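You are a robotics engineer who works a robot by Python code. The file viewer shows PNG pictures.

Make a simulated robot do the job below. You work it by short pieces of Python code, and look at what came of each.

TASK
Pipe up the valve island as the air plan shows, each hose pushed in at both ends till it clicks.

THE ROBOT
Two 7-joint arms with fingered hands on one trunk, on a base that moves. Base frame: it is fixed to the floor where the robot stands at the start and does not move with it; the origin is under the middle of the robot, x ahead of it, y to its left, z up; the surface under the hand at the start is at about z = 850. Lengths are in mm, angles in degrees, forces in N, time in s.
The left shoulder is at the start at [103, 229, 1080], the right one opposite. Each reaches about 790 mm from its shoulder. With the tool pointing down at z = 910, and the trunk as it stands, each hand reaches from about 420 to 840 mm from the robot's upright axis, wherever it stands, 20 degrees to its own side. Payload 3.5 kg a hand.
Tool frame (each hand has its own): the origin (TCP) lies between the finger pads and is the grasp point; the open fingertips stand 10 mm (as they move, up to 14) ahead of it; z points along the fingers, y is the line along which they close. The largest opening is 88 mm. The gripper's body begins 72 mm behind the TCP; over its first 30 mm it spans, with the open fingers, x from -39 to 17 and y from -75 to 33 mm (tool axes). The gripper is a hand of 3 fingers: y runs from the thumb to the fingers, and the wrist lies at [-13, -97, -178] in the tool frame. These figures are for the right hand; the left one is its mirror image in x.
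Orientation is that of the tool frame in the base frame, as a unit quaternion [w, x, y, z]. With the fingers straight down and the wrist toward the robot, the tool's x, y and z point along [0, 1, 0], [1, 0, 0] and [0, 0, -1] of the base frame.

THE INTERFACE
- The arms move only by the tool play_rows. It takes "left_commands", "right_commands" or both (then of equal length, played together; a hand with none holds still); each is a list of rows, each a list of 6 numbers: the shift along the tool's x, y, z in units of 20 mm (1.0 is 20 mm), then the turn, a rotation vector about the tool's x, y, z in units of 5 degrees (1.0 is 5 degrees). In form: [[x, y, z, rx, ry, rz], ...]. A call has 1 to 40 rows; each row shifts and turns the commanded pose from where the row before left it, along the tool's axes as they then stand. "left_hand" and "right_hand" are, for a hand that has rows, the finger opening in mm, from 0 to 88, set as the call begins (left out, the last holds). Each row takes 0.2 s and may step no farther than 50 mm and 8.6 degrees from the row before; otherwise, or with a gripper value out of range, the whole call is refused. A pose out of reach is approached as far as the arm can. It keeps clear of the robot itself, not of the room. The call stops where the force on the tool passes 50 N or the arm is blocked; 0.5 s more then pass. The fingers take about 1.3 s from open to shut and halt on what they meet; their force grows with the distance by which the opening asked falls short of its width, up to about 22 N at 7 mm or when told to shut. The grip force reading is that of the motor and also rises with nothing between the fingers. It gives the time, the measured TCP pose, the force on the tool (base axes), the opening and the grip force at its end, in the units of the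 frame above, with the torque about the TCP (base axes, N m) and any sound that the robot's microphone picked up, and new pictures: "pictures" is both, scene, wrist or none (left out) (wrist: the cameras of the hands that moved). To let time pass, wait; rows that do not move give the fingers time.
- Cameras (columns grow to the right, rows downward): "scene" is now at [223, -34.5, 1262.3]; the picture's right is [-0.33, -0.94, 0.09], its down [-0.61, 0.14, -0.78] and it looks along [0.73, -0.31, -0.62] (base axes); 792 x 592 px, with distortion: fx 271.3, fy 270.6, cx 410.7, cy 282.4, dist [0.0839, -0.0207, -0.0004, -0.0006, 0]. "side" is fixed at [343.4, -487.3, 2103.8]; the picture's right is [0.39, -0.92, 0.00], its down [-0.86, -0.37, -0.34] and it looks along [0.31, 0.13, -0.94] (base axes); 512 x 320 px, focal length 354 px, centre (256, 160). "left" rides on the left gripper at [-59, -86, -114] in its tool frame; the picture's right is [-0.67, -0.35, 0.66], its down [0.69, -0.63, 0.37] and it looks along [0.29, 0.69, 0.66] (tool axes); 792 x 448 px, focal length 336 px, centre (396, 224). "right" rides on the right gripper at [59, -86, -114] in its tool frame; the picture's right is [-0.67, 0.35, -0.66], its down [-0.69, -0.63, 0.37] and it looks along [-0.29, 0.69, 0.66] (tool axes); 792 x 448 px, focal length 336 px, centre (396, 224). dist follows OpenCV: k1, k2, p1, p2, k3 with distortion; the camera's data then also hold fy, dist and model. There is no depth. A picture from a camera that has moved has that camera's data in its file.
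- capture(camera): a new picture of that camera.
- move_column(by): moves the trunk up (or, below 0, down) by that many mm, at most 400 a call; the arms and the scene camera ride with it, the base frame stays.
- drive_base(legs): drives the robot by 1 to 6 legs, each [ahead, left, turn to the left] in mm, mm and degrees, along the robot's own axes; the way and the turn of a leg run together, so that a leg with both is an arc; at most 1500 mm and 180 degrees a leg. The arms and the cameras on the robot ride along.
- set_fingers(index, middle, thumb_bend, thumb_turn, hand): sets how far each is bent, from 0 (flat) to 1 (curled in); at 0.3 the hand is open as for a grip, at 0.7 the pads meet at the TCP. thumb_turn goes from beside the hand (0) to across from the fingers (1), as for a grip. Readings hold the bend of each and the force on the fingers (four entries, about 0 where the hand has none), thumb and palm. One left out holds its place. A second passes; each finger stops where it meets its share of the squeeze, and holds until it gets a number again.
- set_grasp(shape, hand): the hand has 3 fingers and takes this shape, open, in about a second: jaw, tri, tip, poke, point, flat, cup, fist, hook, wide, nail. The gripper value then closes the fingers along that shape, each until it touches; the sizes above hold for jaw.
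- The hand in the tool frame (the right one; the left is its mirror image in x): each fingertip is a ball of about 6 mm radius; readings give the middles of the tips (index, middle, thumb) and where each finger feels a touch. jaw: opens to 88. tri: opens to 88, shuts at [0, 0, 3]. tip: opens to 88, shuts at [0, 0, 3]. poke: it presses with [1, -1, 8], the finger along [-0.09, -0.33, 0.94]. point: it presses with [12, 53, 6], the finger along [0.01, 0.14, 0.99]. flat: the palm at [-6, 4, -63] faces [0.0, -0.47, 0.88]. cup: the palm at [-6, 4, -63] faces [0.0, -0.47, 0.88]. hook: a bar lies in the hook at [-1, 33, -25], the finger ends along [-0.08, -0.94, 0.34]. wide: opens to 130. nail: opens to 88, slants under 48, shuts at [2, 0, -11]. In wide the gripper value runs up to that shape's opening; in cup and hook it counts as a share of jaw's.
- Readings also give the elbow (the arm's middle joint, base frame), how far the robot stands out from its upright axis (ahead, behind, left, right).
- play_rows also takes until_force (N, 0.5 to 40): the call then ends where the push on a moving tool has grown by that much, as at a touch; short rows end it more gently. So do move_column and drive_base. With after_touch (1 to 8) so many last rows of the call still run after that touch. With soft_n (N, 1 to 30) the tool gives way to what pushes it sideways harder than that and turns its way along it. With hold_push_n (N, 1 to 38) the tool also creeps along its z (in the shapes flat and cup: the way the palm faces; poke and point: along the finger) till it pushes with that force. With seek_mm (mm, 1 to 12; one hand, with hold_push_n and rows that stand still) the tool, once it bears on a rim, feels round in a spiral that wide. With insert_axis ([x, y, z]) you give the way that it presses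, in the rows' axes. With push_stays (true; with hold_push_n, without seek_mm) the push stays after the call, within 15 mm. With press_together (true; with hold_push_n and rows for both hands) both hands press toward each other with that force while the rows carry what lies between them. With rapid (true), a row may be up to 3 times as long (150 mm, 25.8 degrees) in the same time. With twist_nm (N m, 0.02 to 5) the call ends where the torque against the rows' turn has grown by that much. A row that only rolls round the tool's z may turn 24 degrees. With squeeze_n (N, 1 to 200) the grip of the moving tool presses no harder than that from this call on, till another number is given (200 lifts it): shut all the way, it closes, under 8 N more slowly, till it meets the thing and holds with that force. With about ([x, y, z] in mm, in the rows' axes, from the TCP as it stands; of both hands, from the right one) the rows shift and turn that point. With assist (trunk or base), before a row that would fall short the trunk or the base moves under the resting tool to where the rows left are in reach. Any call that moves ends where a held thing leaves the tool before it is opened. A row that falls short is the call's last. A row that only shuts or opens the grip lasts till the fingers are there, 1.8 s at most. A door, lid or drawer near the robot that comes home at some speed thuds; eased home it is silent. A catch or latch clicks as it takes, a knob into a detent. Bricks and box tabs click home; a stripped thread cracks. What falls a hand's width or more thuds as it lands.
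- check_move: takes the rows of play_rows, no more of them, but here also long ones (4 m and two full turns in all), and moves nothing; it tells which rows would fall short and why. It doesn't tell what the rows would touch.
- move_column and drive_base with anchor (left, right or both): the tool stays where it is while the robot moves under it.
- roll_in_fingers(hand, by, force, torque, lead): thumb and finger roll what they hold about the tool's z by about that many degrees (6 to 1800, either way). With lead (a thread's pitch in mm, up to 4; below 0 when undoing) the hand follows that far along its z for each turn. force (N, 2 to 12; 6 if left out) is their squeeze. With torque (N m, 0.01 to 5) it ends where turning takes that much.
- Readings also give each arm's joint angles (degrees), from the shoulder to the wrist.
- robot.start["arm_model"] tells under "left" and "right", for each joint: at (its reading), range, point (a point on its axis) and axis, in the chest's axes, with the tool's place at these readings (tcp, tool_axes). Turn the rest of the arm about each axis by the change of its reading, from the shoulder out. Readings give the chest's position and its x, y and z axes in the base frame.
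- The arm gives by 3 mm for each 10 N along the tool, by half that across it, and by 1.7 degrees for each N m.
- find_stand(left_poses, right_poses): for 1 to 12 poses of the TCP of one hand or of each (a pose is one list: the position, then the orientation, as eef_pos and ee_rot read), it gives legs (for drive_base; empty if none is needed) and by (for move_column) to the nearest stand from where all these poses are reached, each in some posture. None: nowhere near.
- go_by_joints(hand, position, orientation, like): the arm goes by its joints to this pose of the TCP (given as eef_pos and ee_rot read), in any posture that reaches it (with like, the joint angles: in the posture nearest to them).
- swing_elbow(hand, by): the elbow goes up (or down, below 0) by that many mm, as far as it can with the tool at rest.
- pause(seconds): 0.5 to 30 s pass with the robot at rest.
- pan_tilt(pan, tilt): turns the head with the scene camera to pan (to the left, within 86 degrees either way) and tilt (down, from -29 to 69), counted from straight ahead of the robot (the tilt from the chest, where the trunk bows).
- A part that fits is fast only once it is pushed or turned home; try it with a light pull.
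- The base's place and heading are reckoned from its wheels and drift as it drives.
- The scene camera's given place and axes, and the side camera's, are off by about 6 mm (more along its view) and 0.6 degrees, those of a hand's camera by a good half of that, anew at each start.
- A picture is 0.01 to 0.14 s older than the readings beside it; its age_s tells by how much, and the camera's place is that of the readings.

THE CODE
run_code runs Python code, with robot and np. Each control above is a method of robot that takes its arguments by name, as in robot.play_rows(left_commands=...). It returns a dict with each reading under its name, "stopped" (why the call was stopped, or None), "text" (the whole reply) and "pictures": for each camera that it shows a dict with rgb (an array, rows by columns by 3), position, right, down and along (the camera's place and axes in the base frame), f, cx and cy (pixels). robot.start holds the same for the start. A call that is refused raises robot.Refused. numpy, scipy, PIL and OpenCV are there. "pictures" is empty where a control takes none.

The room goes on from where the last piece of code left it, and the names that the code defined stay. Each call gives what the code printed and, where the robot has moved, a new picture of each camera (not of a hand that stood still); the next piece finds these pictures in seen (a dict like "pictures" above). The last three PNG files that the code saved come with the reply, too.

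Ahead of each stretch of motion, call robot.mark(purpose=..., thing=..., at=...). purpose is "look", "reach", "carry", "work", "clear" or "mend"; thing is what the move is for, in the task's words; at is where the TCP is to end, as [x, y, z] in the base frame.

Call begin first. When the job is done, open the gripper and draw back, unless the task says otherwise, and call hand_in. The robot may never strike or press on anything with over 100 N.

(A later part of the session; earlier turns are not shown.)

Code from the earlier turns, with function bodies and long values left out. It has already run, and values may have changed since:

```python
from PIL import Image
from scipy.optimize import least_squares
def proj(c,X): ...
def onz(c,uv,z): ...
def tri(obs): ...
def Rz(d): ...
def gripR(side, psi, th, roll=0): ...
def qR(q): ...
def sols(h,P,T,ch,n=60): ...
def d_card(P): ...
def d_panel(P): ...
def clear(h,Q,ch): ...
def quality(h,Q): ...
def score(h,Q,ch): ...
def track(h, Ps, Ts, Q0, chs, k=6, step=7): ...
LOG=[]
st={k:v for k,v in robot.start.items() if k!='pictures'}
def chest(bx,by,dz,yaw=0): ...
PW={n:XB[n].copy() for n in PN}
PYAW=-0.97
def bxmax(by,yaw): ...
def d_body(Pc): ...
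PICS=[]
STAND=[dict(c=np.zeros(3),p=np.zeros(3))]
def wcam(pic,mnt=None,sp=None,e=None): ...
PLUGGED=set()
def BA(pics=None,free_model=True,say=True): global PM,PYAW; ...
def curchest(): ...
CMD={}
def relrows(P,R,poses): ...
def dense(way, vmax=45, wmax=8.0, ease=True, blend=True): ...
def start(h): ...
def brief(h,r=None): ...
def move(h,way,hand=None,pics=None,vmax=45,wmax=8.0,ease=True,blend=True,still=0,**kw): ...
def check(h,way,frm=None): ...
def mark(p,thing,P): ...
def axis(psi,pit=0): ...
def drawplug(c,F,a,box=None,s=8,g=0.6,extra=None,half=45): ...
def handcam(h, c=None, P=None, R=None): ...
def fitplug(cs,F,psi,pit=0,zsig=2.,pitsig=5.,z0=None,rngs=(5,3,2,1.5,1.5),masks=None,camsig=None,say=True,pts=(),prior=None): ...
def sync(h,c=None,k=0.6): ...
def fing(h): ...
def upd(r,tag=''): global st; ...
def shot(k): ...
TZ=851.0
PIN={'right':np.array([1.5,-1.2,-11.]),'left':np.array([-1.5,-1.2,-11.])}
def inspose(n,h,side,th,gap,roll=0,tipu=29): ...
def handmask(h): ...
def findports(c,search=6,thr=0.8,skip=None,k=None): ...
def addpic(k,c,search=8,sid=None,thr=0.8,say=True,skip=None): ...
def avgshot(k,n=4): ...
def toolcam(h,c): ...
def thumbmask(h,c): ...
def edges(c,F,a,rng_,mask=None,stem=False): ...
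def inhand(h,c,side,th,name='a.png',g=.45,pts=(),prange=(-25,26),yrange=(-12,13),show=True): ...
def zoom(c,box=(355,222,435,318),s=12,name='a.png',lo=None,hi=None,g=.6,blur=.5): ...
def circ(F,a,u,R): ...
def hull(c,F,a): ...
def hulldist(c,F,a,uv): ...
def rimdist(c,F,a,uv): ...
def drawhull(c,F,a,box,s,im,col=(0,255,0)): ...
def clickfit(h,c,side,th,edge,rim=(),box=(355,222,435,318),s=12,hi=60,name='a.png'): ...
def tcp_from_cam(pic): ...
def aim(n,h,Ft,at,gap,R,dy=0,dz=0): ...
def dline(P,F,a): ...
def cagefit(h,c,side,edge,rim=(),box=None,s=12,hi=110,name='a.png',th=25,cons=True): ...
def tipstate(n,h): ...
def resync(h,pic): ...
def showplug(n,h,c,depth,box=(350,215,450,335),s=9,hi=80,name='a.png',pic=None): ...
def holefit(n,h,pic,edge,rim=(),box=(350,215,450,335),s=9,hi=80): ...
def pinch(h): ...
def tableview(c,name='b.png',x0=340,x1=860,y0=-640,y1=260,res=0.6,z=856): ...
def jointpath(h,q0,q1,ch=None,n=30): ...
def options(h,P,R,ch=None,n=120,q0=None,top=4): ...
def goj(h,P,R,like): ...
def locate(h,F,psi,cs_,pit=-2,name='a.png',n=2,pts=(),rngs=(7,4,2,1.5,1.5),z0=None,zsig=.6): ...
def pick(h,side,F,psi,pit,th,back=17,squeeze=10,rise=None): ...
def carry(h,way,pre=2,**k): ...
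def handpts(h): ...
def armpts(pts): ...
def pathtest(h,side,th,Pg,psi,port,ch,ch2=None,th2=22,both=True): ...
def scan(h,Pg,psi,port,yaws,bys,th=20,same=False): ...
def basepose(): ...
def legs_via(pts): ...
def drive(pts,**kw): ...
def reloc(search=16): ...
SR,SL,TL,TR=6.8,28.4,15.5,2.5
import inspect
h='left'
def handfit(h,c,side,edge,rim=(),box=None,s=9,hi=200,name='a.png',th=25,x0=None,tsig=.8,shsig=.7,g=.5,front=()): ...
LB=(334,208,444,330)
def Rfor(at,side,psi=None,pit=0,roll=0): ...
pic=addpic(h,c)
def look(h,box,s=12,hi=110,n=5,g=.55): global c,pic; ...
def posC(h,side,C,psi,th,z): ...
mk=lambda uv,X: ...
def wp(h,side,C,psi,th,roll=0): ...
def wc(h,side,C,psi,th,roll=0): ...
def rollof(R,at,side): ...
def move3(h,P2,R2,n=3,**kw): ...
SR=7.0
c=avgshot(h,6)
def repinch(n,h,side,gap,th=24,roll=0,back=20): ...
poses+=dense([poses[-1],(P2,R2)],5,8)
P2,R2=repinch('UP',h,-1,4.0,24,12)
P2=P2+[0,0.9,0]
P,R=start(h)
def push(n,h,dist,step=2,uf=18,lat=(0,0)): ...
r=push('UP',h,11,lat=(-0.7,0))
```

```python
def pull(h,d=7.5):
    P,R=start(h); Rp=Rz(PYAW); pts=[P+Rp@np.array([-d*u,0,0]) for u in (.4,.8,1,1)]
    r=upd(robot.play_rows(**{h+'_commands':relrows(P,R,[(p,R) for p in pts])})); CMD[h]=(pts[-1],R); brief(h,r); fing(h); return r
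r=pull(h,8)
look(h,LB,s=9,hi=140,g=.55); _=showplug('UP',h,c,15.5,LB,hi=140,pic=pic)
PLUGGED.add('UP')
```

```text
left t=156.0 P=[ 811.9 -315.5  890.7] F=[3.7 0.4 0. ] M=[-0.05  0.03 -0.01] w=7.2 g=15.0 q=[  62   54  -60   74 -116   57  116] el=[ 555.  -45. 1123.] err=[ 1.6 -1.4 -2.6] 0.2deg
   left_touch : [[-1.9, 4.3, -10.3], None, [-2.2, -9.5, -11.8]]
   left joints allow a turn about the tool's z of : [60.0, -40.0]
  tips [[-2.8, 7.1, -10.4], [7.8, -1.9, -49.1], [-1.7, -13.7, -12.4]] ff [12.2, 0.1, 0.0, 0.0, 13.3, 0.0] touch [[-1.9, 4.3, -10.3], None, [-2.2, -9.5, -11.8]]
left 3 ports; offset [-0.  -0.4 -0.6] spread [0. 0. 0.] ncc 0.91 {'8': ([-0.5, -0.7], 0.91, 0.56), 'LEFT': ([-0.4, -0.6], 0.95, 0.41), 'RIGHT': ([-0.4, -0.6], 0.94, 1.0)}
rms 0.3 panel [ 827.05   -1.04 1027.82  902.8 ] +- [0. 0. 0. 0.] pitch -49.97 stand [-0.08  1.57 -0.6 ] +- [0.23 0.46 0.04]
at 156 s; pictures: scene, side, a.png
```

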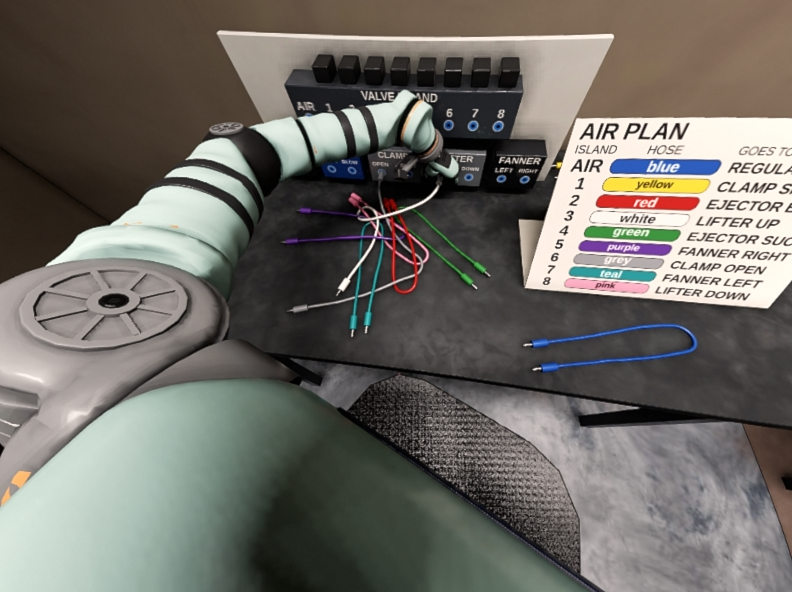

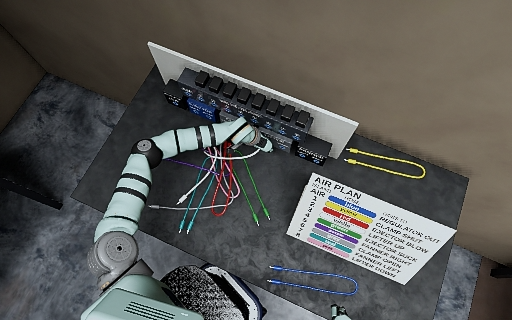

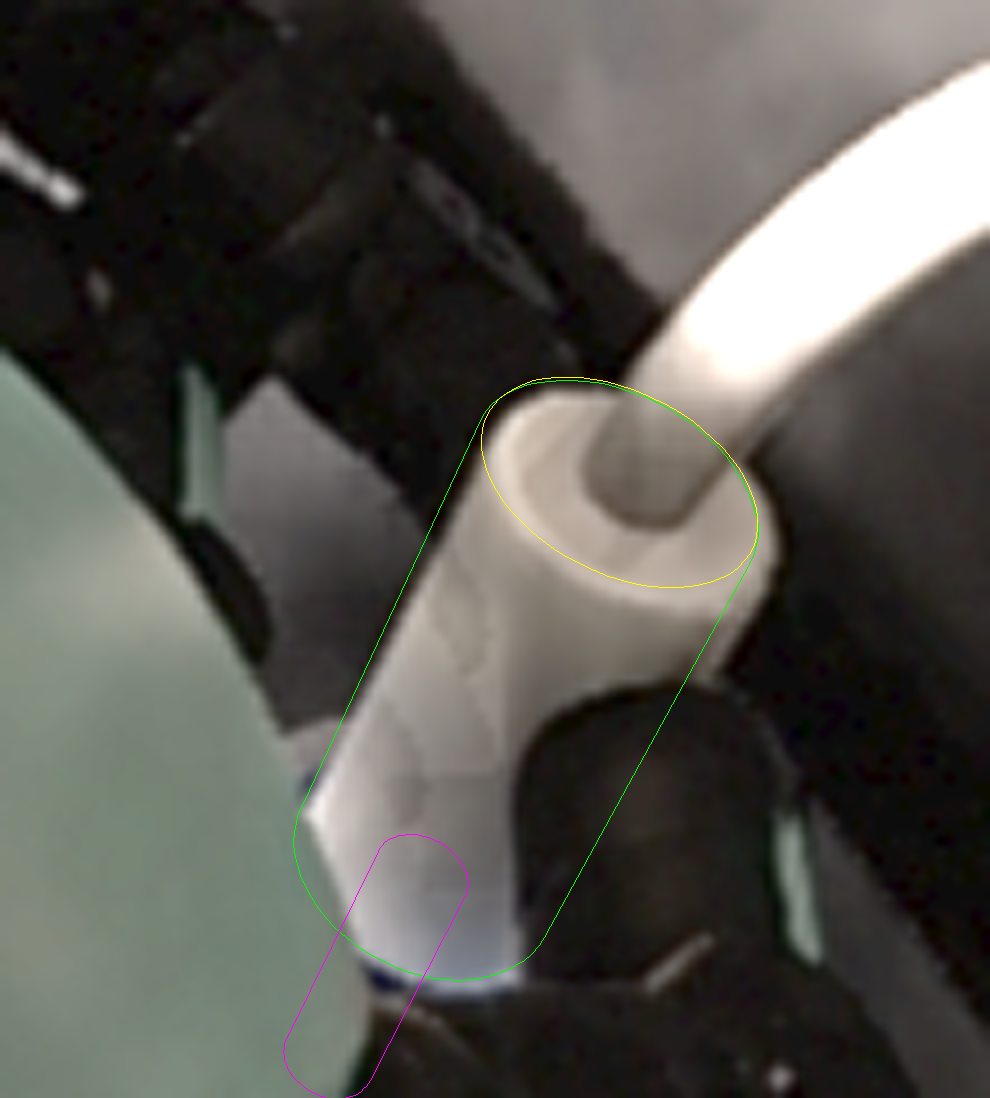

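```python
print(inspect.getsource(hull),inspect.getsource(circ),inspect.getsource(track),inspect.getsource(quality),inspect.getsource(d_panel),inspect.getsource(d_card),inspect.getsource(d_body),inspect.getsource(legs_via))
cw=wcam(pic); e=np.array([(310,800),(345,722),(400,610),(440,530),(478,455),(510,410),(570,388),(775,520),(778,570),(750,625),(715,675),(400,985),(460,995),(510,985)])/9+LB[:2]
rm=np.array([(490,450),(520,525),(590,585),(680,612),(750,600),(775,520),(570,390),(510,412)])/9+LB[:2]
def f(x):
    global SR,SL
    SR,SL=x[0],x[1]; Fq=PW['UP']+Rz(PYAW)@[x[2],0,0]; a=axis(PYAW+x[5],x[6])
    return np.r_[hulldist(cw,Fq,a,e+x[3:5])/.4,rimdist(cw,Fq,a,rm+x[3:5])/.5,x[2]/.5,x[3:5]/1.5,x[5:7]/1.5]
o=least_squares(f,[7,28.4,0,0,0,0,0]); print(o.x.round(2),o.fun.round(1)); SR,SL=7.0,28.4
```

```text
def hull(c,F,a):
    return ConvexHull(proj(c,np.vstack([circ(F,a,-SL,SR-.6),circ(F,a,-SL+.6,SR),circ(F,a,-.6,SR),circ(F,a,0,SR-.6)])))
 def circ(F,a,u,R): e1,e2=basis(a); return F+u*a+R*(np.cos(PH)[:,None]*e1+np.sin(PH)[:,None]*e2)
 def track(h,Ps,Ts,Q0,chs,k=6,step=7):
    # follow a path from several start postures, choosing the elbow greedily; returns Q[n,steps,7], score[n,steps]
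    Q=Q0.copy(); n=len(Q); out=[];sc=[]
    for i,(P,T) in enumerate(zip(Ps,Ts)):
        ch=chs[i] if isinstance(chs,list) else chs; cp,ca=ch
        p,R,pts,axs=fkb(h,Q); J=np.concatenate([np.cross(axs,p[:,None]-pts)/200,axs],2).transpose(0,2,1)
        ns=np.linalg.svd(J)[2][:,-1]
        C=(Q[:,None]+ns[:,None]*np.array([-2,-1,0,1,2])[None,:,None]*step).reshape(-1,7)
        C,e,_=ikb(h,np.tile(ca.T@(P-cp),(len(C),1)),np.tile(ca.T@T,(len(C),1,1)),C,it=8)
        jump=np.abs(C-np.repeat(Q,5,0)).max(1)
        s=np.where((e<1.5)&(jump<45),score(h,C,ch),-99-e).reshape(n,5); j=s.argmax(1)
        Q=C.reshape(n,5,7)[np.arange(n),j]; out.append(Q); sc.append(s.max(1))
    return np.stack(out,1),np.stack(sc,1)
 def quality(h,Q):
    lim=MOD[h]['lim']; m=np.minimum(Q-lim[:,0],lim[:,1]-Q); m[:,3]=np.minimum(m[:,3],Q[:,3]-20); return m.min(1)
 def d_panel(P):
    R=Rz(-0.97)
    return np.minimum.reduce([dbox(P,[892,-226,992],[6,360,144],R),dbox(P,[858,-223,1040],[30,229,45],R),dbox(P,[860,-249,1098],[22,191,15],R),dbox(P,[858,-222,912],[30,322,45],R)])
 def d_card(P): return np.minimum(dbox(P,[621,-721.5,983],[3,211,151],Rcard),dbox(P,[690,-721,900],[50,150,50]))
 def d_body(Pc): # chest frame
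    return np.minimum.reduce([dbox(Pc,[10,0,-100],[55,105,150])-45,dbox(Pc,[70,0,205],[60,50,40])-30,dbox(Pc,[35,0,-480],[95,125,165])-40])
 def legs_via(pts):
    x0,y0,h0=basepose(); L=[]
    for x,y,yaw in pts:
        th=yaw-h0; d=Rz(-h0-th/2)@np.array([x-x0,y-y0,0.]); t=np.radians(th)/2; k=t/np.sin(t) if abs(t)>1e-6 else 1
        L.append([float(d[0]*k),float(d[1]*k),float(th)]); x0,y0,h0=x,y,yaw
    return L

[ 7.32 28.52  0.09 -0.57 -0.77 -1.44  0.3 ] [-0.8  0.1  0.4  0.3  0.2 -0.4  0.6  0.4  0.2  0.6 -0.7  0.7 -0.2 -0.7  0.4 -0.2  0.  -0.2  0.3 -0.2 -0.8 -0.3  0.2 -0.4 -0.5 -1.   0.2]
at 156 s; pictures: none, as the robot has not moved
```

```python
SR=7.2
def sim(h,way,q0=None,frm=None,ch=None,say=True,vmax=45):
    ch=ch or curchest(); P,R=frm or start(h); q=np.array(st[h+'_joint angles'] if q0 is None else q0,float)[None]; out=[]
    for i,w in enumerate(way):
        poses=dense([(P,R),w],vmax,10,False); QQ,S=track(h,[p for p,_ in poses],[r_ for _,r_ in poses],q,ch); q=QQ[:,-1]; P,R=w
        e,e2,b=clear(h,QQ[0],ch); out.append((S.min(),e2.min()))
        if say: print(i,'q',q[0].round().astype(int),'minscore',round(S.min()),'lim',round(quality(h,QQ[0]).min()),'arm',round(e.min()),'hand',round(e2.min()),'body',round(b.min()))
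    return q[0],out
P,R=start(h)
way=[(P+[-25,0,35],R),wp(h,-1,[750,-200,945],25,25),wp(h,-1,[765,-92,905],50,25,10),wp(h,-1,[765,-92,858],50,25),wp(h,-1,[740,60,930],70,20),wp(h,-1,[700,150,1080],70,20),wp(h,-1,[600,-100,1200],20,20),wp(h,-1,[540,-380,1050],-20,22),wp(h,-1,[650,-384,930],0,25),inspose('DOWN',h,-1,28,-16,tipu=33)]
q,o=sim(h,way); print(check(h,way[:6]))
```

```text
0 q [  66   61  -65   84 -116   57  124] minscore 48 lim 48 arm 95 hand 39 body 301
1 q [  27   67  -23  106 -143   63  148] minscore 21 lim 21 arm 118 hand 50 body 310
2 q [  24   70  -24   99 -155   74  162] minscore 9 lim 9 arm 156 hand 33 body 316
3 q [  14   63  -18   98 -161   58  169] minscore 3 lim 3 arm 128 hand 20 body 303
4 q [  -6   66   15   99 -153   71  161] minscore 5 lim 5 arm 143 hand 39 body 307
5 q [ -26   77   48   97 -133   82  143] minscore 14 lim 14 arm 194 hand 73 body 326
6 q [-40  93  74 122 -95  83 131] minscore 22 lim 22 arm 258 hand 143 body 260
7 q [-62 144  67 125 -92  25 155] minscore 3 lim 3 arm 294 hand 156 body 183
8 q [-63 144  46 114 -94  -1 169] minscore -191 lim 3 arm 223 hand 132 body 204
9 q [-63 144  44 102 -67  -1 138] minscore -267 lim 3 arm 188 hand 101 body 269
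('every row is in reach', 18)
at 156 s; pictures: scene, side
```

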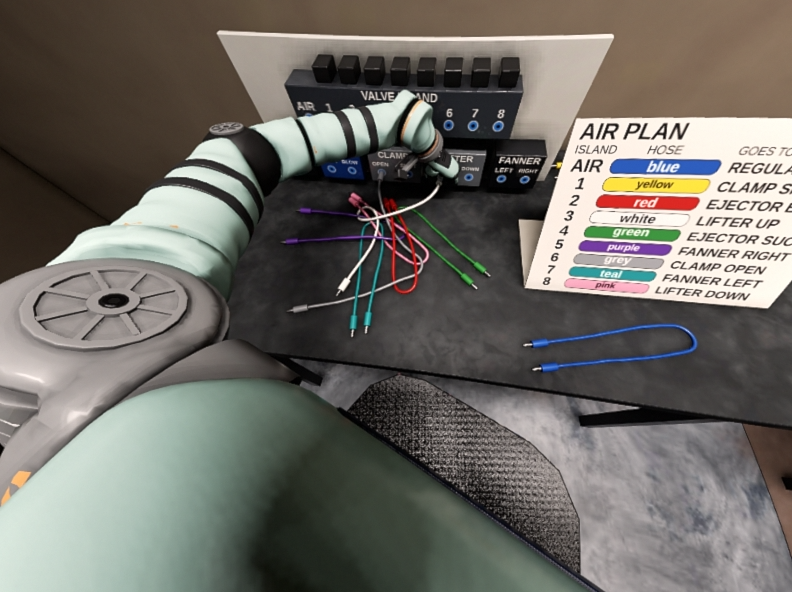

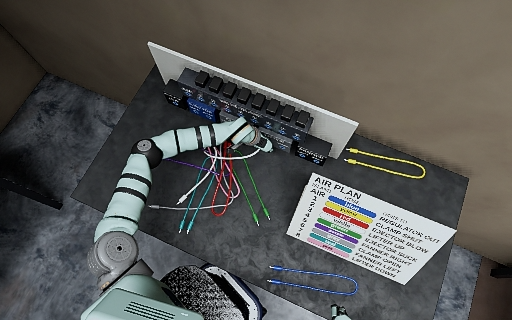

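```python
P,R=start(h)
mark('clear','white hose',P+[-25,0,35])
r=upd(robot.play_rows(left_commands=relrows(P,R,[(P+[1,0,0.5],R),(P+[1,0,1],R)]),left_hand=24,squeeze_n=200)); CMD[h]=(P+[1,0,1],R)
tgt=wp(h,-1,[758,-98,912],42,22,8)
way=[(P+[-8,0,22],R),(P+[-35,25,52],R),wp(h,-1,[750,-170,945],25,24,10),tgt]
mark('reach','pink hose',tgt[0])
r=move(h,way,vmax=32); fing(h)
c=avgshot(h,3); cw=handcam(h,c,*sync(h,c)); _=zoom(c,(330,120,700,440),3,'a.png',hi=200,g=.6)
```

```text
left t=159.8 P=[760.  -94.9 902.4] F=[-0.2 -0.1 -0.4] M=[-0.03 -0.01 -0.03] w=24.9 g=0.1 q=[  36   86  -48  102 -134   51  172] el=[ 464.  102. 1177.] err=[-2.  -0.7  0.1] 0.1deg
   left joints allow a turn about the tool's z of : [290.0, 0.0]
  tips [[-1.6, 17.9, -11.4], [8.0, -3.5, -39.9], [-0.9, -19.0, -10.7]] ff [0.0, 0.1, 0.0, 0.0, 0.0, 0.1] touch None
at 160 s; pictures: scene, left, side, a.png
```

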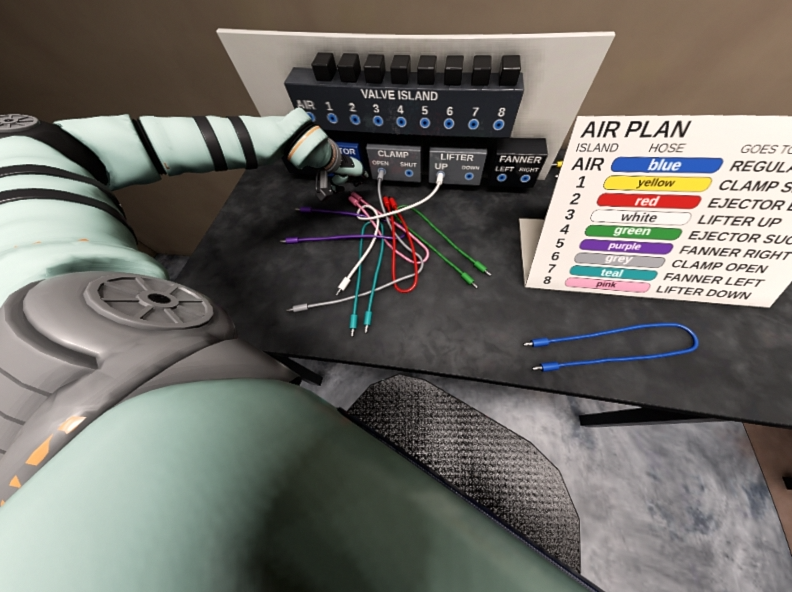

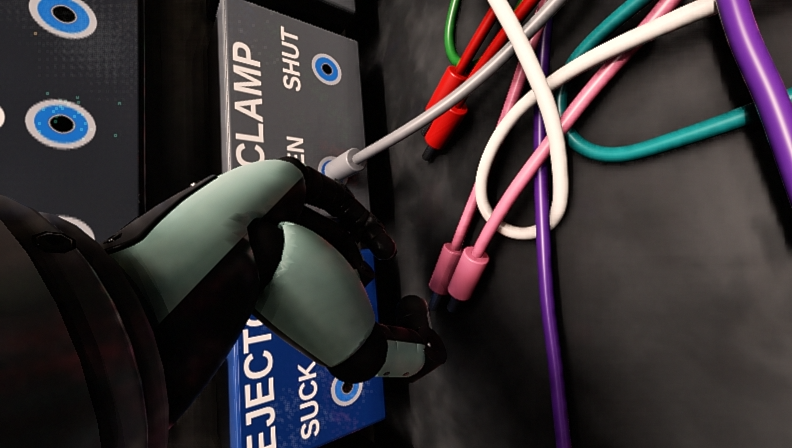

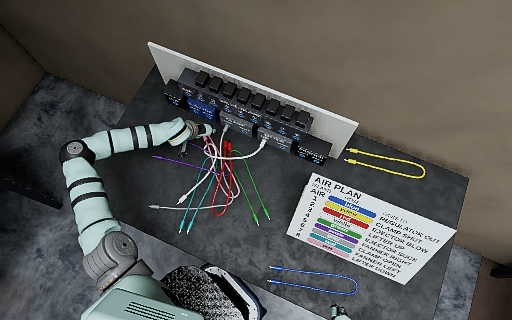

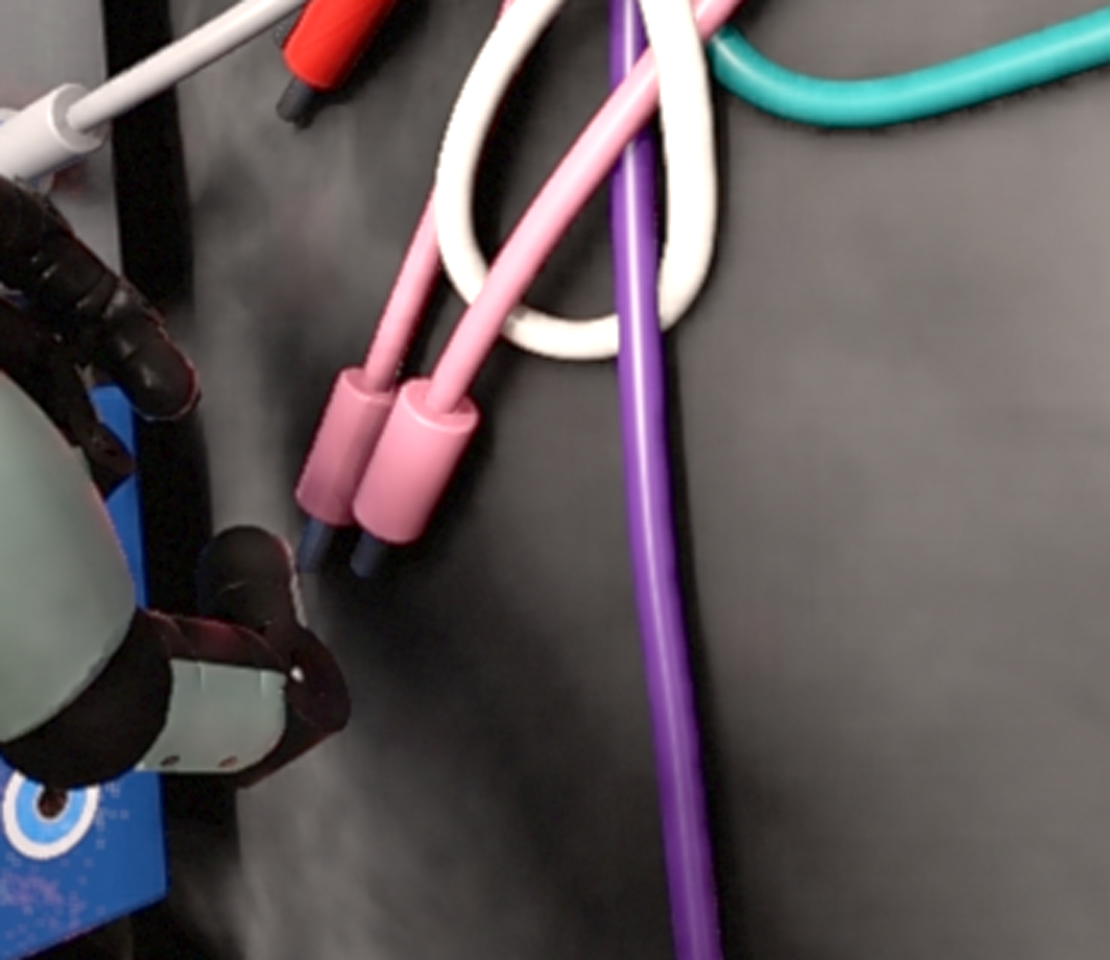

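```python
c=avgshot(h,6); pic=addpic(h,c); BA([p for p in PICS if p['s']==len(STAND)-1],free_model=False); resync(h,pic); cw=wcam(pic)
cs_=wcam(addpic('scene',avgshot('scene',8)))
Image.fromarray(zoom(cs_,(335,180,435,270),11,None,hi=230,g=.7,blur=.3)).save('b.png')
Image.fromarray(zoom(c,(410,0,760,320),3,None,hi=230,g=.7,blur=.3)).save('a.png')
```

```text
left 4 ports; offset [-0.  -0.7 -0.1] spread [0.  0.3 0.2] ncc 0.88 {'3': ([-0.8, -0.1], 0.88, 1.0), '4': ([-0.7, -0.1], 0.88, 0.79), 'SUCK': ([-0.5, 0.1], 0.93, 0.66), 'SHUT': ([-0.8, -0.1], 0.92, 1.0)}
rms 0.3 panel [ 827.05   -1.04 1027.82  902.8 ] +- [0. 0. 0. 0.] pitch -49.97 stand [-0.08  1.64 -0.6 ] +- [0.22 0.44 0.04]
scene 12 ports; offset [ 0.   0.2 -0.3] spread [0.  0.4 0.2] ncc 0.91
at 160 s; pictures: b.png, a.png
```

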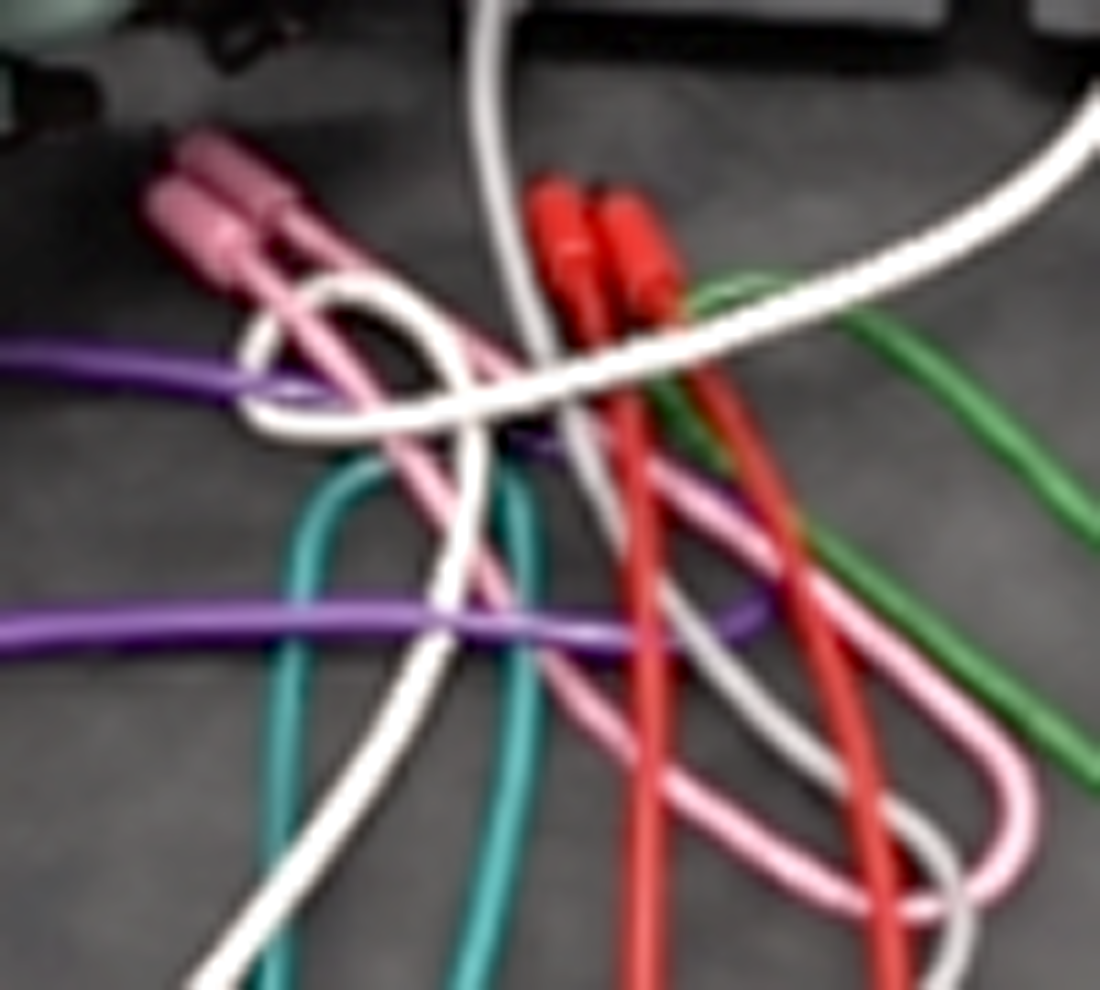

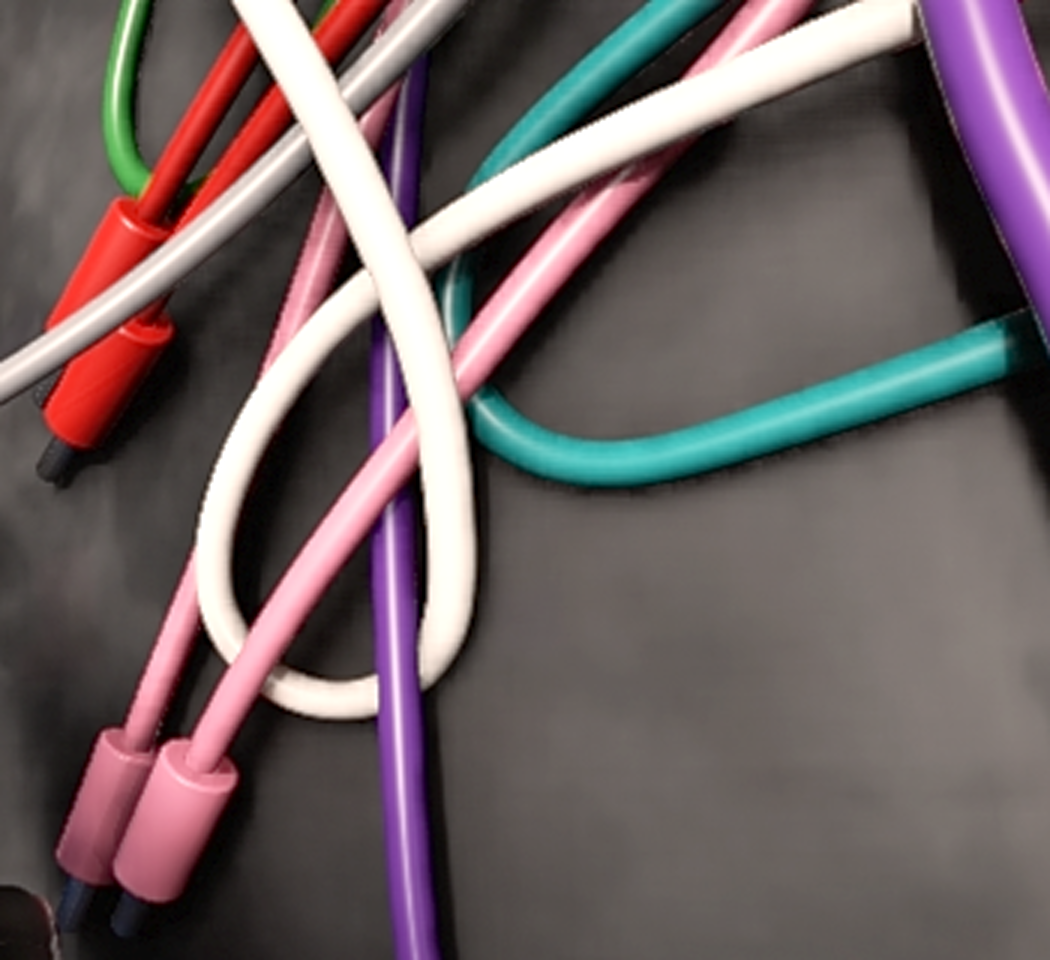

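```python
from scipy.interpolate import splprep, splev
def curve3(c1,p1,c2,p2,zr=(TZ+2,TZ+70)):
    t,u=splprep(np.array(p2).T,s=0,k=min(3,len(p2)-1)); D=np.array(splev(np.linspace(0,1,600),t)).T
    out=[]
    for p in p1:
        zs=np.arange(zr[0],zr[1],.25); X=np.array([onz(c1,p,z) for z in zs]); q=proj(c2,X); d=np.linalg.norm(q[:,None]-D[None],axis=2).min(1)
        idx=[i for i in range(1,len(d)-1) if d[i]<=d[i-1] and d[i]<=d[i+1] and d[i]<.6] or [d.argmin()]
        cand=[]
        for i in idx:
            if not cand or np.linalg.norm(X[i]-cand[-1][:3])>4: cand.append(np.r_[X[i],d[i]])
        out.append(cand)
    return out
W_=lambda L:np.array(L)/3+[410,0]; S_=lambda L:np.array(L)/11+[335,180]
cur={'white':([(260,0),(310,90),(365,195),(405,290),(435,390),(450,500),(448,590),(440,650),(415,680),(370,697),(320,698),(270,680),(232,640),(217,570),(222,490),(255,410),(310,340),(370,285),(440,235),(550,170),(680,110),(800,60),(900,20)],[(1090,125),(1000,215),(880,280),(700,340),(550,385),(420,415),(330,425),(275,418),(252,385),(258,345),(290,305),(350,283),(410,305),(455,365),(472,440),(468,530),(445,610),(400,710),(320,830),(210,985)]),
'pinknear':([(205,760),(235,690),(280,610),(340,520),(400,440),(480,345),(560,250),(640,170),(730,55)],[(225,245),(245,265),(300,325),(360,395),(420,480),(490,590),(560,690),(630,755)]),
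'pinkfar':([(138,745),(165,660),(190,590),(285,340),(320,240),(370,130)],[(270,200),(290,215),(340,260),(460,345),(510,380),(600,435),(700,500)]),
'purple':([(420,950),(405,800),(397,650),(392,520),(387,380),(398,180),(412,80)],[(0,355),(120,362),(230,382),(330,398),(520,435),(600,450)])}
for k_,(a_,b_) in cur.items():
    print(k_)
    for cand in curve3(cw,W_(a_),cs_,S_(b_)): print('  ',[ (x[:3]-[0,0,TZ]).round().astype(int).tolist() for x in cand])
res={}
for nm,rw,rs,tw in (('near',(203,765),(238,255),(125,925)),('far',(135,745),(285,212),(68,925))):
    Xr,e=tri([(cw,W_(rw)),(cs_,S_(rs))]); T=onz(cw,W_(tw),TZ+3); a=(T-Xr)/np.linalg.norm(T-Xr); print(nm,Xr,e,T,np.linalg.norm(T-Xr))
    res[nm]=fitplug([cw],Xr+SL*a,np.degrees(np.arctan2(a[1],a[0])),np.degrees(np.arcsin(a[2])),zsig=1,z0=TZ+7.3,pitsig=5,rngs=(2,1.5),pts=[(0,-SL,W_(rw),.5),(0,TL,W_(tw),1.)],camsig=[.2])
Image.fromarray(np.hstack([drawplug(c_,F_,axis(p_,q_),half=36) for F_,p_,q_ in res.values() for c_ in (cw,cs_)])).save('a.png')
```

```text
white
   [[710, -208, 31]]
   [[707, -194, 28], [691, -173, 56]]
   [[704, -177, 24], [699, -172, 33]]
   [[708, -169, 10], [702, -164, 20], [678, -141, 69]]
   [[702, -151, 16], [681, -136, 59]]
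   [[706, -138, 9], [689, -129, 43]]
   [[711, -126, 3], [703, -124, 20]]
   [[714, -118, 3]]
   [[719, -114, 2]]
   [[726, -113, 2]]
   [[734, -113, 5]]
   [[741, -118, 7]]
   [[745, -125, 10]]
   [[741, -135, 18], [738, -135, 21]]
   [[741, -150, 12], [739, -148, 16], [736, -147, 19], [734, -146, 22], [731, -145, 26], [729, -144, 29], [726, -143, 33], [723, -141, 37]]
   [[729, -158, 18], [704, -143, 53]]
   [[719, -165, 17], [690, -143, 64]]
   [[710, -170, 15]]
   [[699, -172, 15], [692, -164, 30]]
   [[686, -174, 13], [674, -156, 47]]
   [[672, -174, 11], [660, -149, 60], [659, -147, 64], [658, -145, 68]]
   [[661, -173, 10]]
   [[654, -172, 10]]
pinknear
   [[755, -105, 9]]
   [[740, -116, 18]]
   [[727, -126, 21]]
   [[716, -137, 20]]
   [[707, -146, 18]]
   [[697, -155, 14]]
   [[686, -163, 13]]
   [[678, -171, 9]]
   [[667, -178, 10]]
pinkfar
   [[777, -110, 2]]
   [[761, -124, 9]]
   [[749, -134, 14]]
   [[725, -168, 14]]
   [[715, -179, 16]]
   [[713, -200, 2]]
purple
   [[717, -76, 14]]
   [[719, -97, 10]]
   [[719, -119, 6]]
   [[717, -138, 6]]
   [[716, -160, 2]]
   [[707, -186, 8]]
   [[699, -194, 16]]
near [ 755.8  -104.71  860.07] [array([-0.7, -0.1]), array([-0. ,  0.1])] [784.9  -74.88 854.  ] 42.10797672149548
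plug [774.  -85.5 856.9] psi 43.4 pit -10.9 cam shifts [ 0. -0.]
far [ 778.29 -109.87  852.57] [array([-0.2,  0. ]), array([-0.,  0.])] [801.79 -74.04 854.  ] 42.86407021083661
plug [789.2 -86.9 857.5] psi 52.8 pit -2.3 cam shifts [ 0. -0.]
at 160 s; pictures: a.png
```

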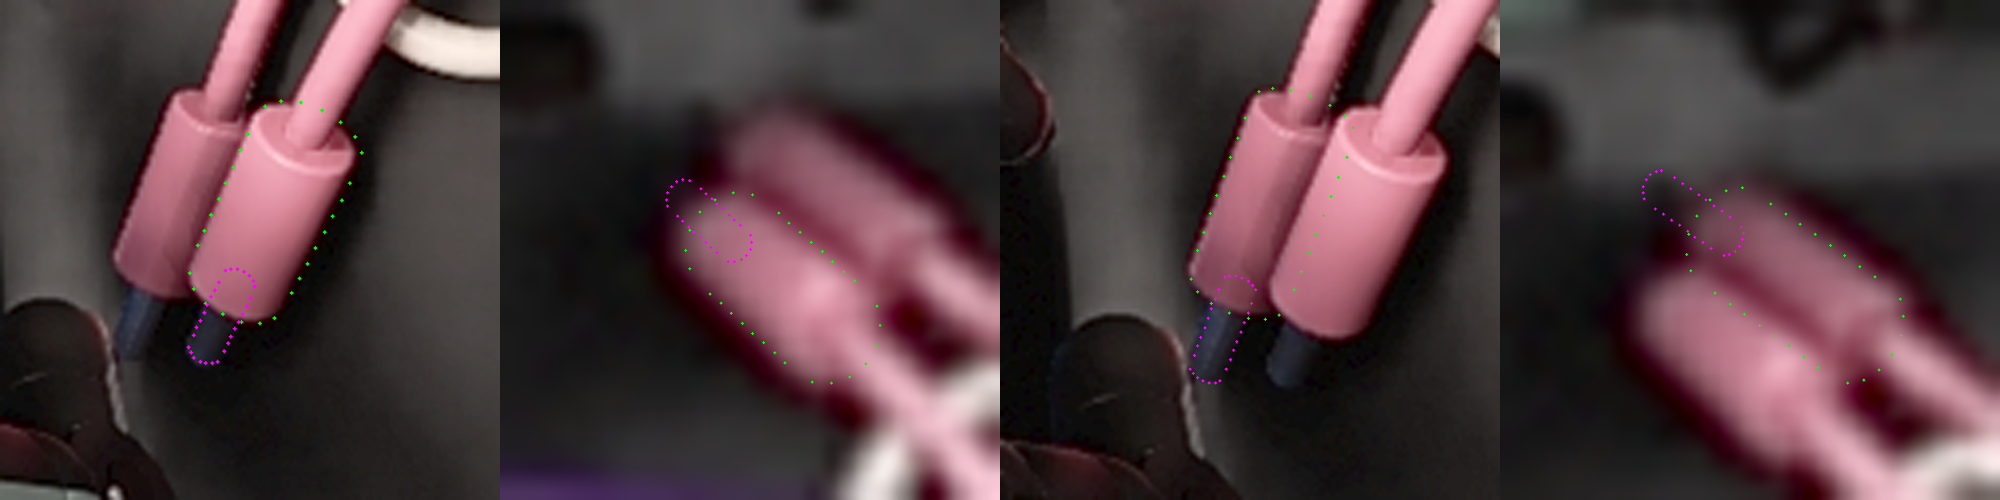

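```python
def scenefit(cs_,rear,tip,z=TZ+7.2,name='a.png',pit=-2):
    Xr=onz(cs_,rear,z); T=onz(cs_,tip,z-1); d=T-Xr; psi=np.degrees(np.arctan2(d[1],d[0])); F=Xr+SL*axis(psi)
    return fitplug([cs_],F,psi,pit,zsig=.5,z0=z,pitsig=2,rngs=(2,1.5,1.5),camsig=[.05])
def topfit(cs_,Fxy,psi,pit=-2,z=TZ+7.2):
    return fitplug([cs_],np.array([Fxy[0],Fxy[1],z]),psi,pit,zsig=.5,z0=z,pitsig=2,rngs=(4,3,2,1.5,1.5),camsig=[.05])
Fp,psp,pip=topfit(cs_,(622,42),100); Image.fromarray(drawplug(cs_,Fp,axis(psp,pip),half=40)).save('a.png')
def pathscan(h,way,ch,n=60,top=10,say=True):
    Q,pts=sols(h,*way[0],ch,n); 
    if len(Q)==0: print('none'); return
    s0=score(h,Q,ch); poses=[];mk=[]
    for a_,b_ in zip(way[:-1],way[1:]): poses+=dense([a_,b_],45,10,False); mk.append(len(poses)-1)
    res=[]
    for sg in (1,-1):
        idx=[i for i in np.argsort(-s0) if Q[i,5]*sg>0][:top]
        if not idx: continue
        QQ,S=track(h,[p for p,_ in poses],[r_ for _,r_ in poses],Q[idx],ch); v=np.minimum(S.min(1),s0[idx]); i=v.argmax(); e,e2,b=clear(h,QQ[i],ch)
        res.append((v[i],Q[idx[i]]))
        if say: print(sg,'score',round(v[i]),'start',Q[idx[i]].round().astype(int),'end',QQ[i,-1].round().astype(int),'seg',[int(S[i,(mk[j-1]+1 if j else 0):mk[j]+1].min()) for j in range(len(mk))],'hand',[int(e2[(mk[j-1]+1 if j else 0):mk[j]+1].min()) for j in range(len(mk))])
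    return res
Cp=Fp-19*axis(psp)
wayP=[wp(h,-1,Cp,psp-5,25),wp(h,-1,Cp+[-10,60,10],psp-5,25),wp(h,-1,[610,20,1020],80,30),wp(h,-1,[600,-170,1130],30,30),wp(h,-1,[570,-380,1060],-30,25),wp(h,-1,[640,-440,960],-40,25),wp(h,-1,[775,-505,915],-30,28),wp(h,-1,[785,-516,903],20,30),wp(h,-1,[808,-516,903],15,30)]
for bp in [None,(130,-400,-15),(130,-457,-15),(125,-330,0),(130,-400,-30)]:
    print(bp); pathscan(h,wayP,curchest() if bp is None else chest(bp[0],bp[1],130,bp[2]))
```

```text
plug [625.9  41.9 858.2] psi 83.9 pit -2.2 cam shifts [ 0. -0.]
None
1 score -122 start [ -8  15  31 123 161  91 133] end [ 62 -10  28  49 155  63 100] seg [3, 5, -121, -116, 3, 11, 7, 8] hand [25, 68, 178, 141, 42, 14, 17, 8]
-1 score -360 start [ 10  -6  52 124  29 -94 -21] end [-63 144  50 107 161  11 -85] seg [20, 5, -101, 3, -215, -334, -352, -359] hand [25, 68, 185, 146, 136, 127, 124, 116]
(130, -400, -15)
1 score -110 start [ 76   0 123 113 139  85  33] end [102 -18 137  53 115  43  50] seg [25, 14, 5, -107, -109, 3, -104, 5] hand [25, 68, 185, 148, 42, 14, 20, 8]
-1 score 6 start [  69  100 -116  113   18  -46   99] end [ 84  28 -92  53  78 -30  -1] seg [32, 14, 5, 6, 25, 20, 29, 33] hand [25, 68, 185, 146, 42, 14, 17, 8]
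(130, -457, -15)
1 score 3 start [ 58   3 106 106 142  94  45] end [103 -17 137  64 120  53  35] seg [26, 21, 11, 7, 5, 8, 3, 6] hand [25, 68, 185, 146, 42, 14, 17, 8]
-1 score -321 start [  60  103 -109  106   10  -34   98] end [-63 144  48 107 161   9 -89] seg [39, 20, 10, 5, -176, -301, -311, -321] hand [25, 68, 185, 146, 94, 78, 77, 93]
(125, -330, 0)
1 score -255 start [ 15  27  -3 106 161  89 148] end [ 92 -20 124   8  75  22 109] seg [3, 13, 9, 7, -106, -251, -254, -161] hand [25, 68, 185, 146, 46, 29, 0, 31]
-1 score -234 start [ 18   1  19 107  21 -89  -9] end [ 71 -16 -19  43  12 -49 -17] seg [32, 21, 16, 20, 38, -222, -234, -211] hand [25, 68, 185, 146, 42, 4, 3, 12]
(130, -400, -30)
1 score -119 start [ 74  25 137 117 135  95  14] end [101 -14 133  78 127  57  32] seg [16, 10, -118, -110, 6, 11, 6, 9] hand [25, 68, 185, 146, 42, 14, 17, 8]
-1 score -112 start [  49    6  114  118   29 -103  -71] end [ 103  -12  137   78  -24  -56 -120] seg [29, 10, -109, -111, 4, 11, 5, 10] hand [25, 68, 185, 146, 42, 14, 17, 8]
at 160 s; pictures: a.png
```

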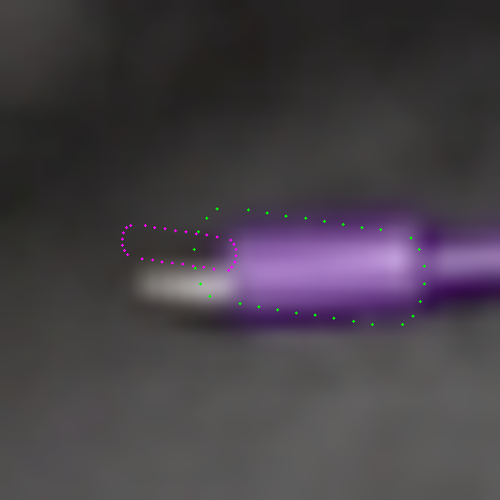

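```python
Cp=np.array([624,18,TZ+7.]); psp=100
wayA=[wp(h,-1,Cp+[0,0,30],psp,25),wp(h,-1,Cp,psp,25),wp(h,-1,Cp+[-12,62,12],psp+3,25),wp(h,-1,[560,50,940],135,28),wp(h,-1,[500,-50,990],175,30)]
wayB=[wp(h,-1,[500,-300,990],175,30),wp(h,-1,[520,-360,980],225,28),wp(h,-1,[590,-430,950],285,25),wp(h,-1,[680,-460,925],310,25),wp(h,-1,[775,-505,910],325,28),wp(h,-1,[785,-516,903],380,30,-5),wp(h,-1,[808,-516,903],375,30,-5)]
for yaw in (-22,-8,8):
  for by in (-100,-180,-260,-330):
    ch=chest(min(130,bxmax(by,yaw)),by,130,yaw); Q,pts=sols(h,*wayA[0],ch,50); Q=Q[Q[:,6]<-60]
    if len(Q)==0: print(yaw,by,'none'); continue
    poses=[]
    for a_,b_ in zip(wayA[:-1],wayA[1:]): poses+=dense([a_,b_],45,10,False)
    s0=score(h,Q,ch); o=np.argsort(-s0)[:10]; QQ,S=track(h,[p for p,_ in poses],[r_ for _,r_ in poses],Q[o],ch); v=np.minimum(S.min(1),s0[o]); i=v.argmax()
    print(yaw,by,round(v[i]),Q[o[i]].round().astype(int),QQ[i,-1].round().astype(int))
for yaw in (-22,-8,8):
  for by in (-400,-470,-540):
    print(yaw,by); pathscan(h,wayB,chest(min(130,bxmax(by,yaw)),by,130,yaw))
```

```text
-22 -100 6 [  99   55 -125  119 -156   99  -90] [ 106   49 -110  110  -97  120  -55]
-22 -180 -107 [ 107   61 -144  125 -158   85  -80] [ 112   61 -122  121  -97  112  -56]
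-22 -260 -111 [103 -13 144 127  -6 -44 -98] [ 124  -20  144  126 -119  -66   64]
-22 -330 8 [ 87  -9 129 125  -7 -60 -85] [ 117  -15  137  130 -117  -55   48]
-8 -100 7 [  96   40 -113  106 -157  102 -105] [ 111   30 -110   94  -98  124  -68]
-8 -180 7 [ 102   49 -128  113 -155   88  -95] [ 108   44 -110  107 -105  124  -68]
-8 -260 -102 [ 109   55 -144  116 -157   73  -85] [ 107   58 -115  115 -113  124  -73]
-8 -330 -115 [ 105  -13  144  115  -12  -40 -104] [ 124  -20  144  115 -124  -65   62]
8 -100 4 [  93   22 -103   89 -160  101 -120] [ 116    8 -110   74 -101  131  -86]
8 -180 15 [ 111   24 -131   97 -139   71  -95] [ 114   22 -112   88 -105  126  -82]
8 -260 10 [ 106   39 -131  101 -149   70  -99] [ 110   35 -112   97 -114  127  -85]
8 -330 8 [ 101   51 -128  101 -155   67 -105] [ 108   46 -113  102 -122  127  -91]
-22 -400
1 score 4 start [ 102   59 -107  117 -105  124  -57] end [  60   36  -52   69 -149   46  153] seg [30, 42, 51, 32, 3, 15] hand [94, 84, 41, 4, 22, 8]
-1 score -165 start [ 107   58 -113  117  160 -118 -156] end [ 78  42 -88  69  56 -29  19] seg [-165, -116, 35, 31, 39, 49] hand [110, 84, 41, 4, 22, 8]
-22 -470
1 score 4 start [ 126   59 -143  124  -88   95  -57] end [ 100   46 -132   78   -9  -13  105] seg [13, 36, 46, 41, 4, 15] hand [94, 84, 41, 4, 22, 8]
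-1 score -154 start [  90   74  -97  125  161 -137 -144] end [ 51  43 -43  78  59 -49  -9] seg [-153, -145, 28, 40, 47, 58] hand [101, 84, 41, 4, 22, 8]
-22 -540
1 score 5 start [  67   87  -74  130 -149  159  -92] end [  46   55  -44   84 -136   43  144] seg [11, 33, 46, 45, 13, 27] hand [94, 84, 41, 4, 22, 8]
-1 score -146 start [  83   88  -94  130  157 -142 -149] end [ 36  38 -17  83  63 -61 -26] seg [-129, -146, 21, 43, 51, 60] hand [94, 84, 41, 4, 22, 8]
-8 -400
1 score -205 start [ 127   27 -134  102  -73   98  -69] end [ 83  -2 -56   5 -98  35 101] seg [20, 50, 39, -205, -131, -113] hand [94, 84, 41, -11, 9, 0]
-8 -470
1 score -1 start [ 128   36 -140  110  -78   93  -68] end [  72   27  -68   56 -123   34  143] seg [14, 48, 47, 0, 3, 29] hand [94, 84, 41, 4, 22, 8]
-1 score -183 start [ 112   49 -118  111  156 -118 -169] end [ 81  29 -87  56  81 -23 -15] seg [-155, -183, 30, 0, 19, 36] hand [106, 84, 41, 4, 22, 8]
-8 -540
1 score 7 start [  98   65 -105  117 -128  137  -82] end [  94   37 -119   65  -61    2  137] seg [31, 46, 51, 16, 7, 28] hand [94, 84, 41, 4, 22, 8]
-1 score -178 start [  97   66 -103  117  156 -138 -157] end [ 78  41 -87  65  85 -22 -21] seg [-141, -178, 22, 16, 28, 45] hand [100, 84, 41, 4, 22, 8]
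8 -400
1 score -227 start [ 103   20  -96   84 -132  150  -94] end [ 89 -19  -7  13  41 -30 -56] seg [19, 31, -108, -227, -219, -223] hand [94, 84, 38, -1, 7, 0]
8 -470
1 score -209 start [  98   32  -93   94 -144  156 -101] end [  73   -9  -15   29 -152   50  100] seg [12, 40, 5, -208, -154, -130] hand [94, 84, 41, -10, 7, 30]
-1 score -246 start [ 109   30 -108   93  161 -132 -169] end [ 86 -13 -69   5 130 -38 -83] seg [-221, -149, 5, -238, -245, -173] hand [94, 84, 41, -2, -6, -9]
8 -540
1 score -186 start [ 112   39 -115  100 -113  123  -86] end [ 84   0 -81  11 -61  37  81] seg [34, 39, 17, -186, -150, -8] hand [94, 84, 41, 6, 12, 8]
-1 score -211 start [  98   43  -98  100  161 -149 -158] end [ 81  -2 -49  11 105 -40 -77] seg [-158, -194, 17, -211, -162, -8] hand [103, 84, 41, -6, 3, 8]
at 160 s; pictures: none, as the robot has not moved
```

```python
wayP=[wp(h,-1,Cp+[0,0,30],psp-4,28),wp(h,-1,Cp,psp-4,28),wp(h,-1,[625,35,905],95,33),wp(h,-1,[650,-25,1035],80,42),wp(h,-1,[680,-170,1120],35,45),wp(h,-1,[660,-330,1130],-15,42),wp(h,-1,[590,-430,1090],-45,38),wp(h,-1,[650,-425,980],-45,35),wp(h,-1,[745,-470,920],-20,33),wp(h,-1,[785,-516,903],20,33,-5),wp(h,-1,[808,-516,903],15,33,-5)]
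for bp in [None,(130,-400,-22),(130,-400,-15),(90,-400,-22),(130,-457,-22),(100,-457,-30)]:
    print(bp); pathscan(h,wayP,curchest() if bp is None else chest(bp[0],bp[1],130,bp[2]),n=100,top=14)
```

```text
None
1 score 3 start [ -5  25  21 125 139 111 150] end [ 59 -13  29  55 159  58  98] seg [22, 18, 9, 5, 7, 3, 4, 5, 4, 5] hand [19, 42, 97, 137, 153, 125, 63, 46, 23, 9]
-1 score 6 start [   9   -1   40  126   13 -102    7] end [ 81  29 -89  56  55 -30  21] seg [17, 17, 9, 6, 9, 22, 33, 47, 43, 35] hand [19, 42, 97, 137, 153, 125, 63, 46, 23, 9]
(130, -400, -22)
1 score -102 start [ 81   4 127 120 141  69  48] end [103 -17 137  70 134  51  29] seg [19, 21, 11, 6, 8, 4, 6, 7, -101, 5] hand [19, 42, 97, 137, 153, 125, 63, 46, 25, 9]
-1 score 7 start [  62  108 -107  121   38  -66  108] end [ 68  41 -71  71  51 -38  13] seg [26, 23, 11, 6, 8, 18, 23, 41, 57, 50] hand [19, 42, 97, 137, 153, 125, 63, 46, 23, 9]
(130, -400, -15)
1 score -112 start [ 87  -3 128 117 141  61  50] end [103 -18 142  58 128  43  34] seg [17, 19, 15, 10, 11, -108, -103, 4, -111, 4] hand [19, 42, 97, 137, 153, 125, 63, 46, 19, 9]
-1 score 13 start [   1   27   24  116   32 -102   28] end [ 81  30 -90  59  59 -26  12] seg [31, 28, 17, 13, 15, 25, 34, 50, 47, 38] hand [19, 42, 97, 137, 153, 125, 63, 46, 23, 9]
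(90, -400, -22)
1 score 8 start [ 72  -1 114 113 136  68  66] end [ 97 -11 132  55 129  47  39] seg [22, 23, 19, 14, 16, 9, 9, 11, 7, 12] hand [19, 42, 97, 137, 153, 125, 63, 46, 23, 9]
-1 score 15 start [  71  104 -112  113   42  -62  103] end [ 80  37 -91  56  66 -22   5] seg [34, 30, 19, 14, 16, 22, 25, 44, 45, 35] hand [19, 42, 97, 137, 153, 125, 63, 46, 23, 9]
(130, -457, -22)
1 score 4 start [ 26   3  75 114 143  94  95] end [102 -16 136  78 134  62  20] seg [18, 21, 15, 10, 12, 10, 11, 11, 4, 7] hand [19, 42, 97, 137, 153, 125, 63, 46, 23, 9]
-1 score 11 start [ 36 112 -85 114  33 -52 104] end [ 53  43 -48  78  53 -46  -3] seg [33, 30, 16, 10, 12, 20, 25, 43, 55, 58] hand [19, 42, 97, 137, 153, 125, 63, 46, 23, 9]
(100, -457, -30)
1 score 11 start [ 42  10 100 111 140  89  77] end [ 98  -7 133  80 133  66  18] seg [20, 23, 19, 14, 15, 15, 14, 19, 11, 12] hand [19, 42, 97, 137, 153, 125, 63, 46, 23, 9]
-1 score 17 start [-13  28  49 110  39 -90  17] end [ 41  44 -27  79  55 -52 -14] seg [37, 34, 22, 16, 18, 17, 26, 44, 54, 59] hand [19, 42, 97, 137, 153, 125, 63, 46, 23, 9]
at 160 s; pictures: none, as the robot has not moved
```

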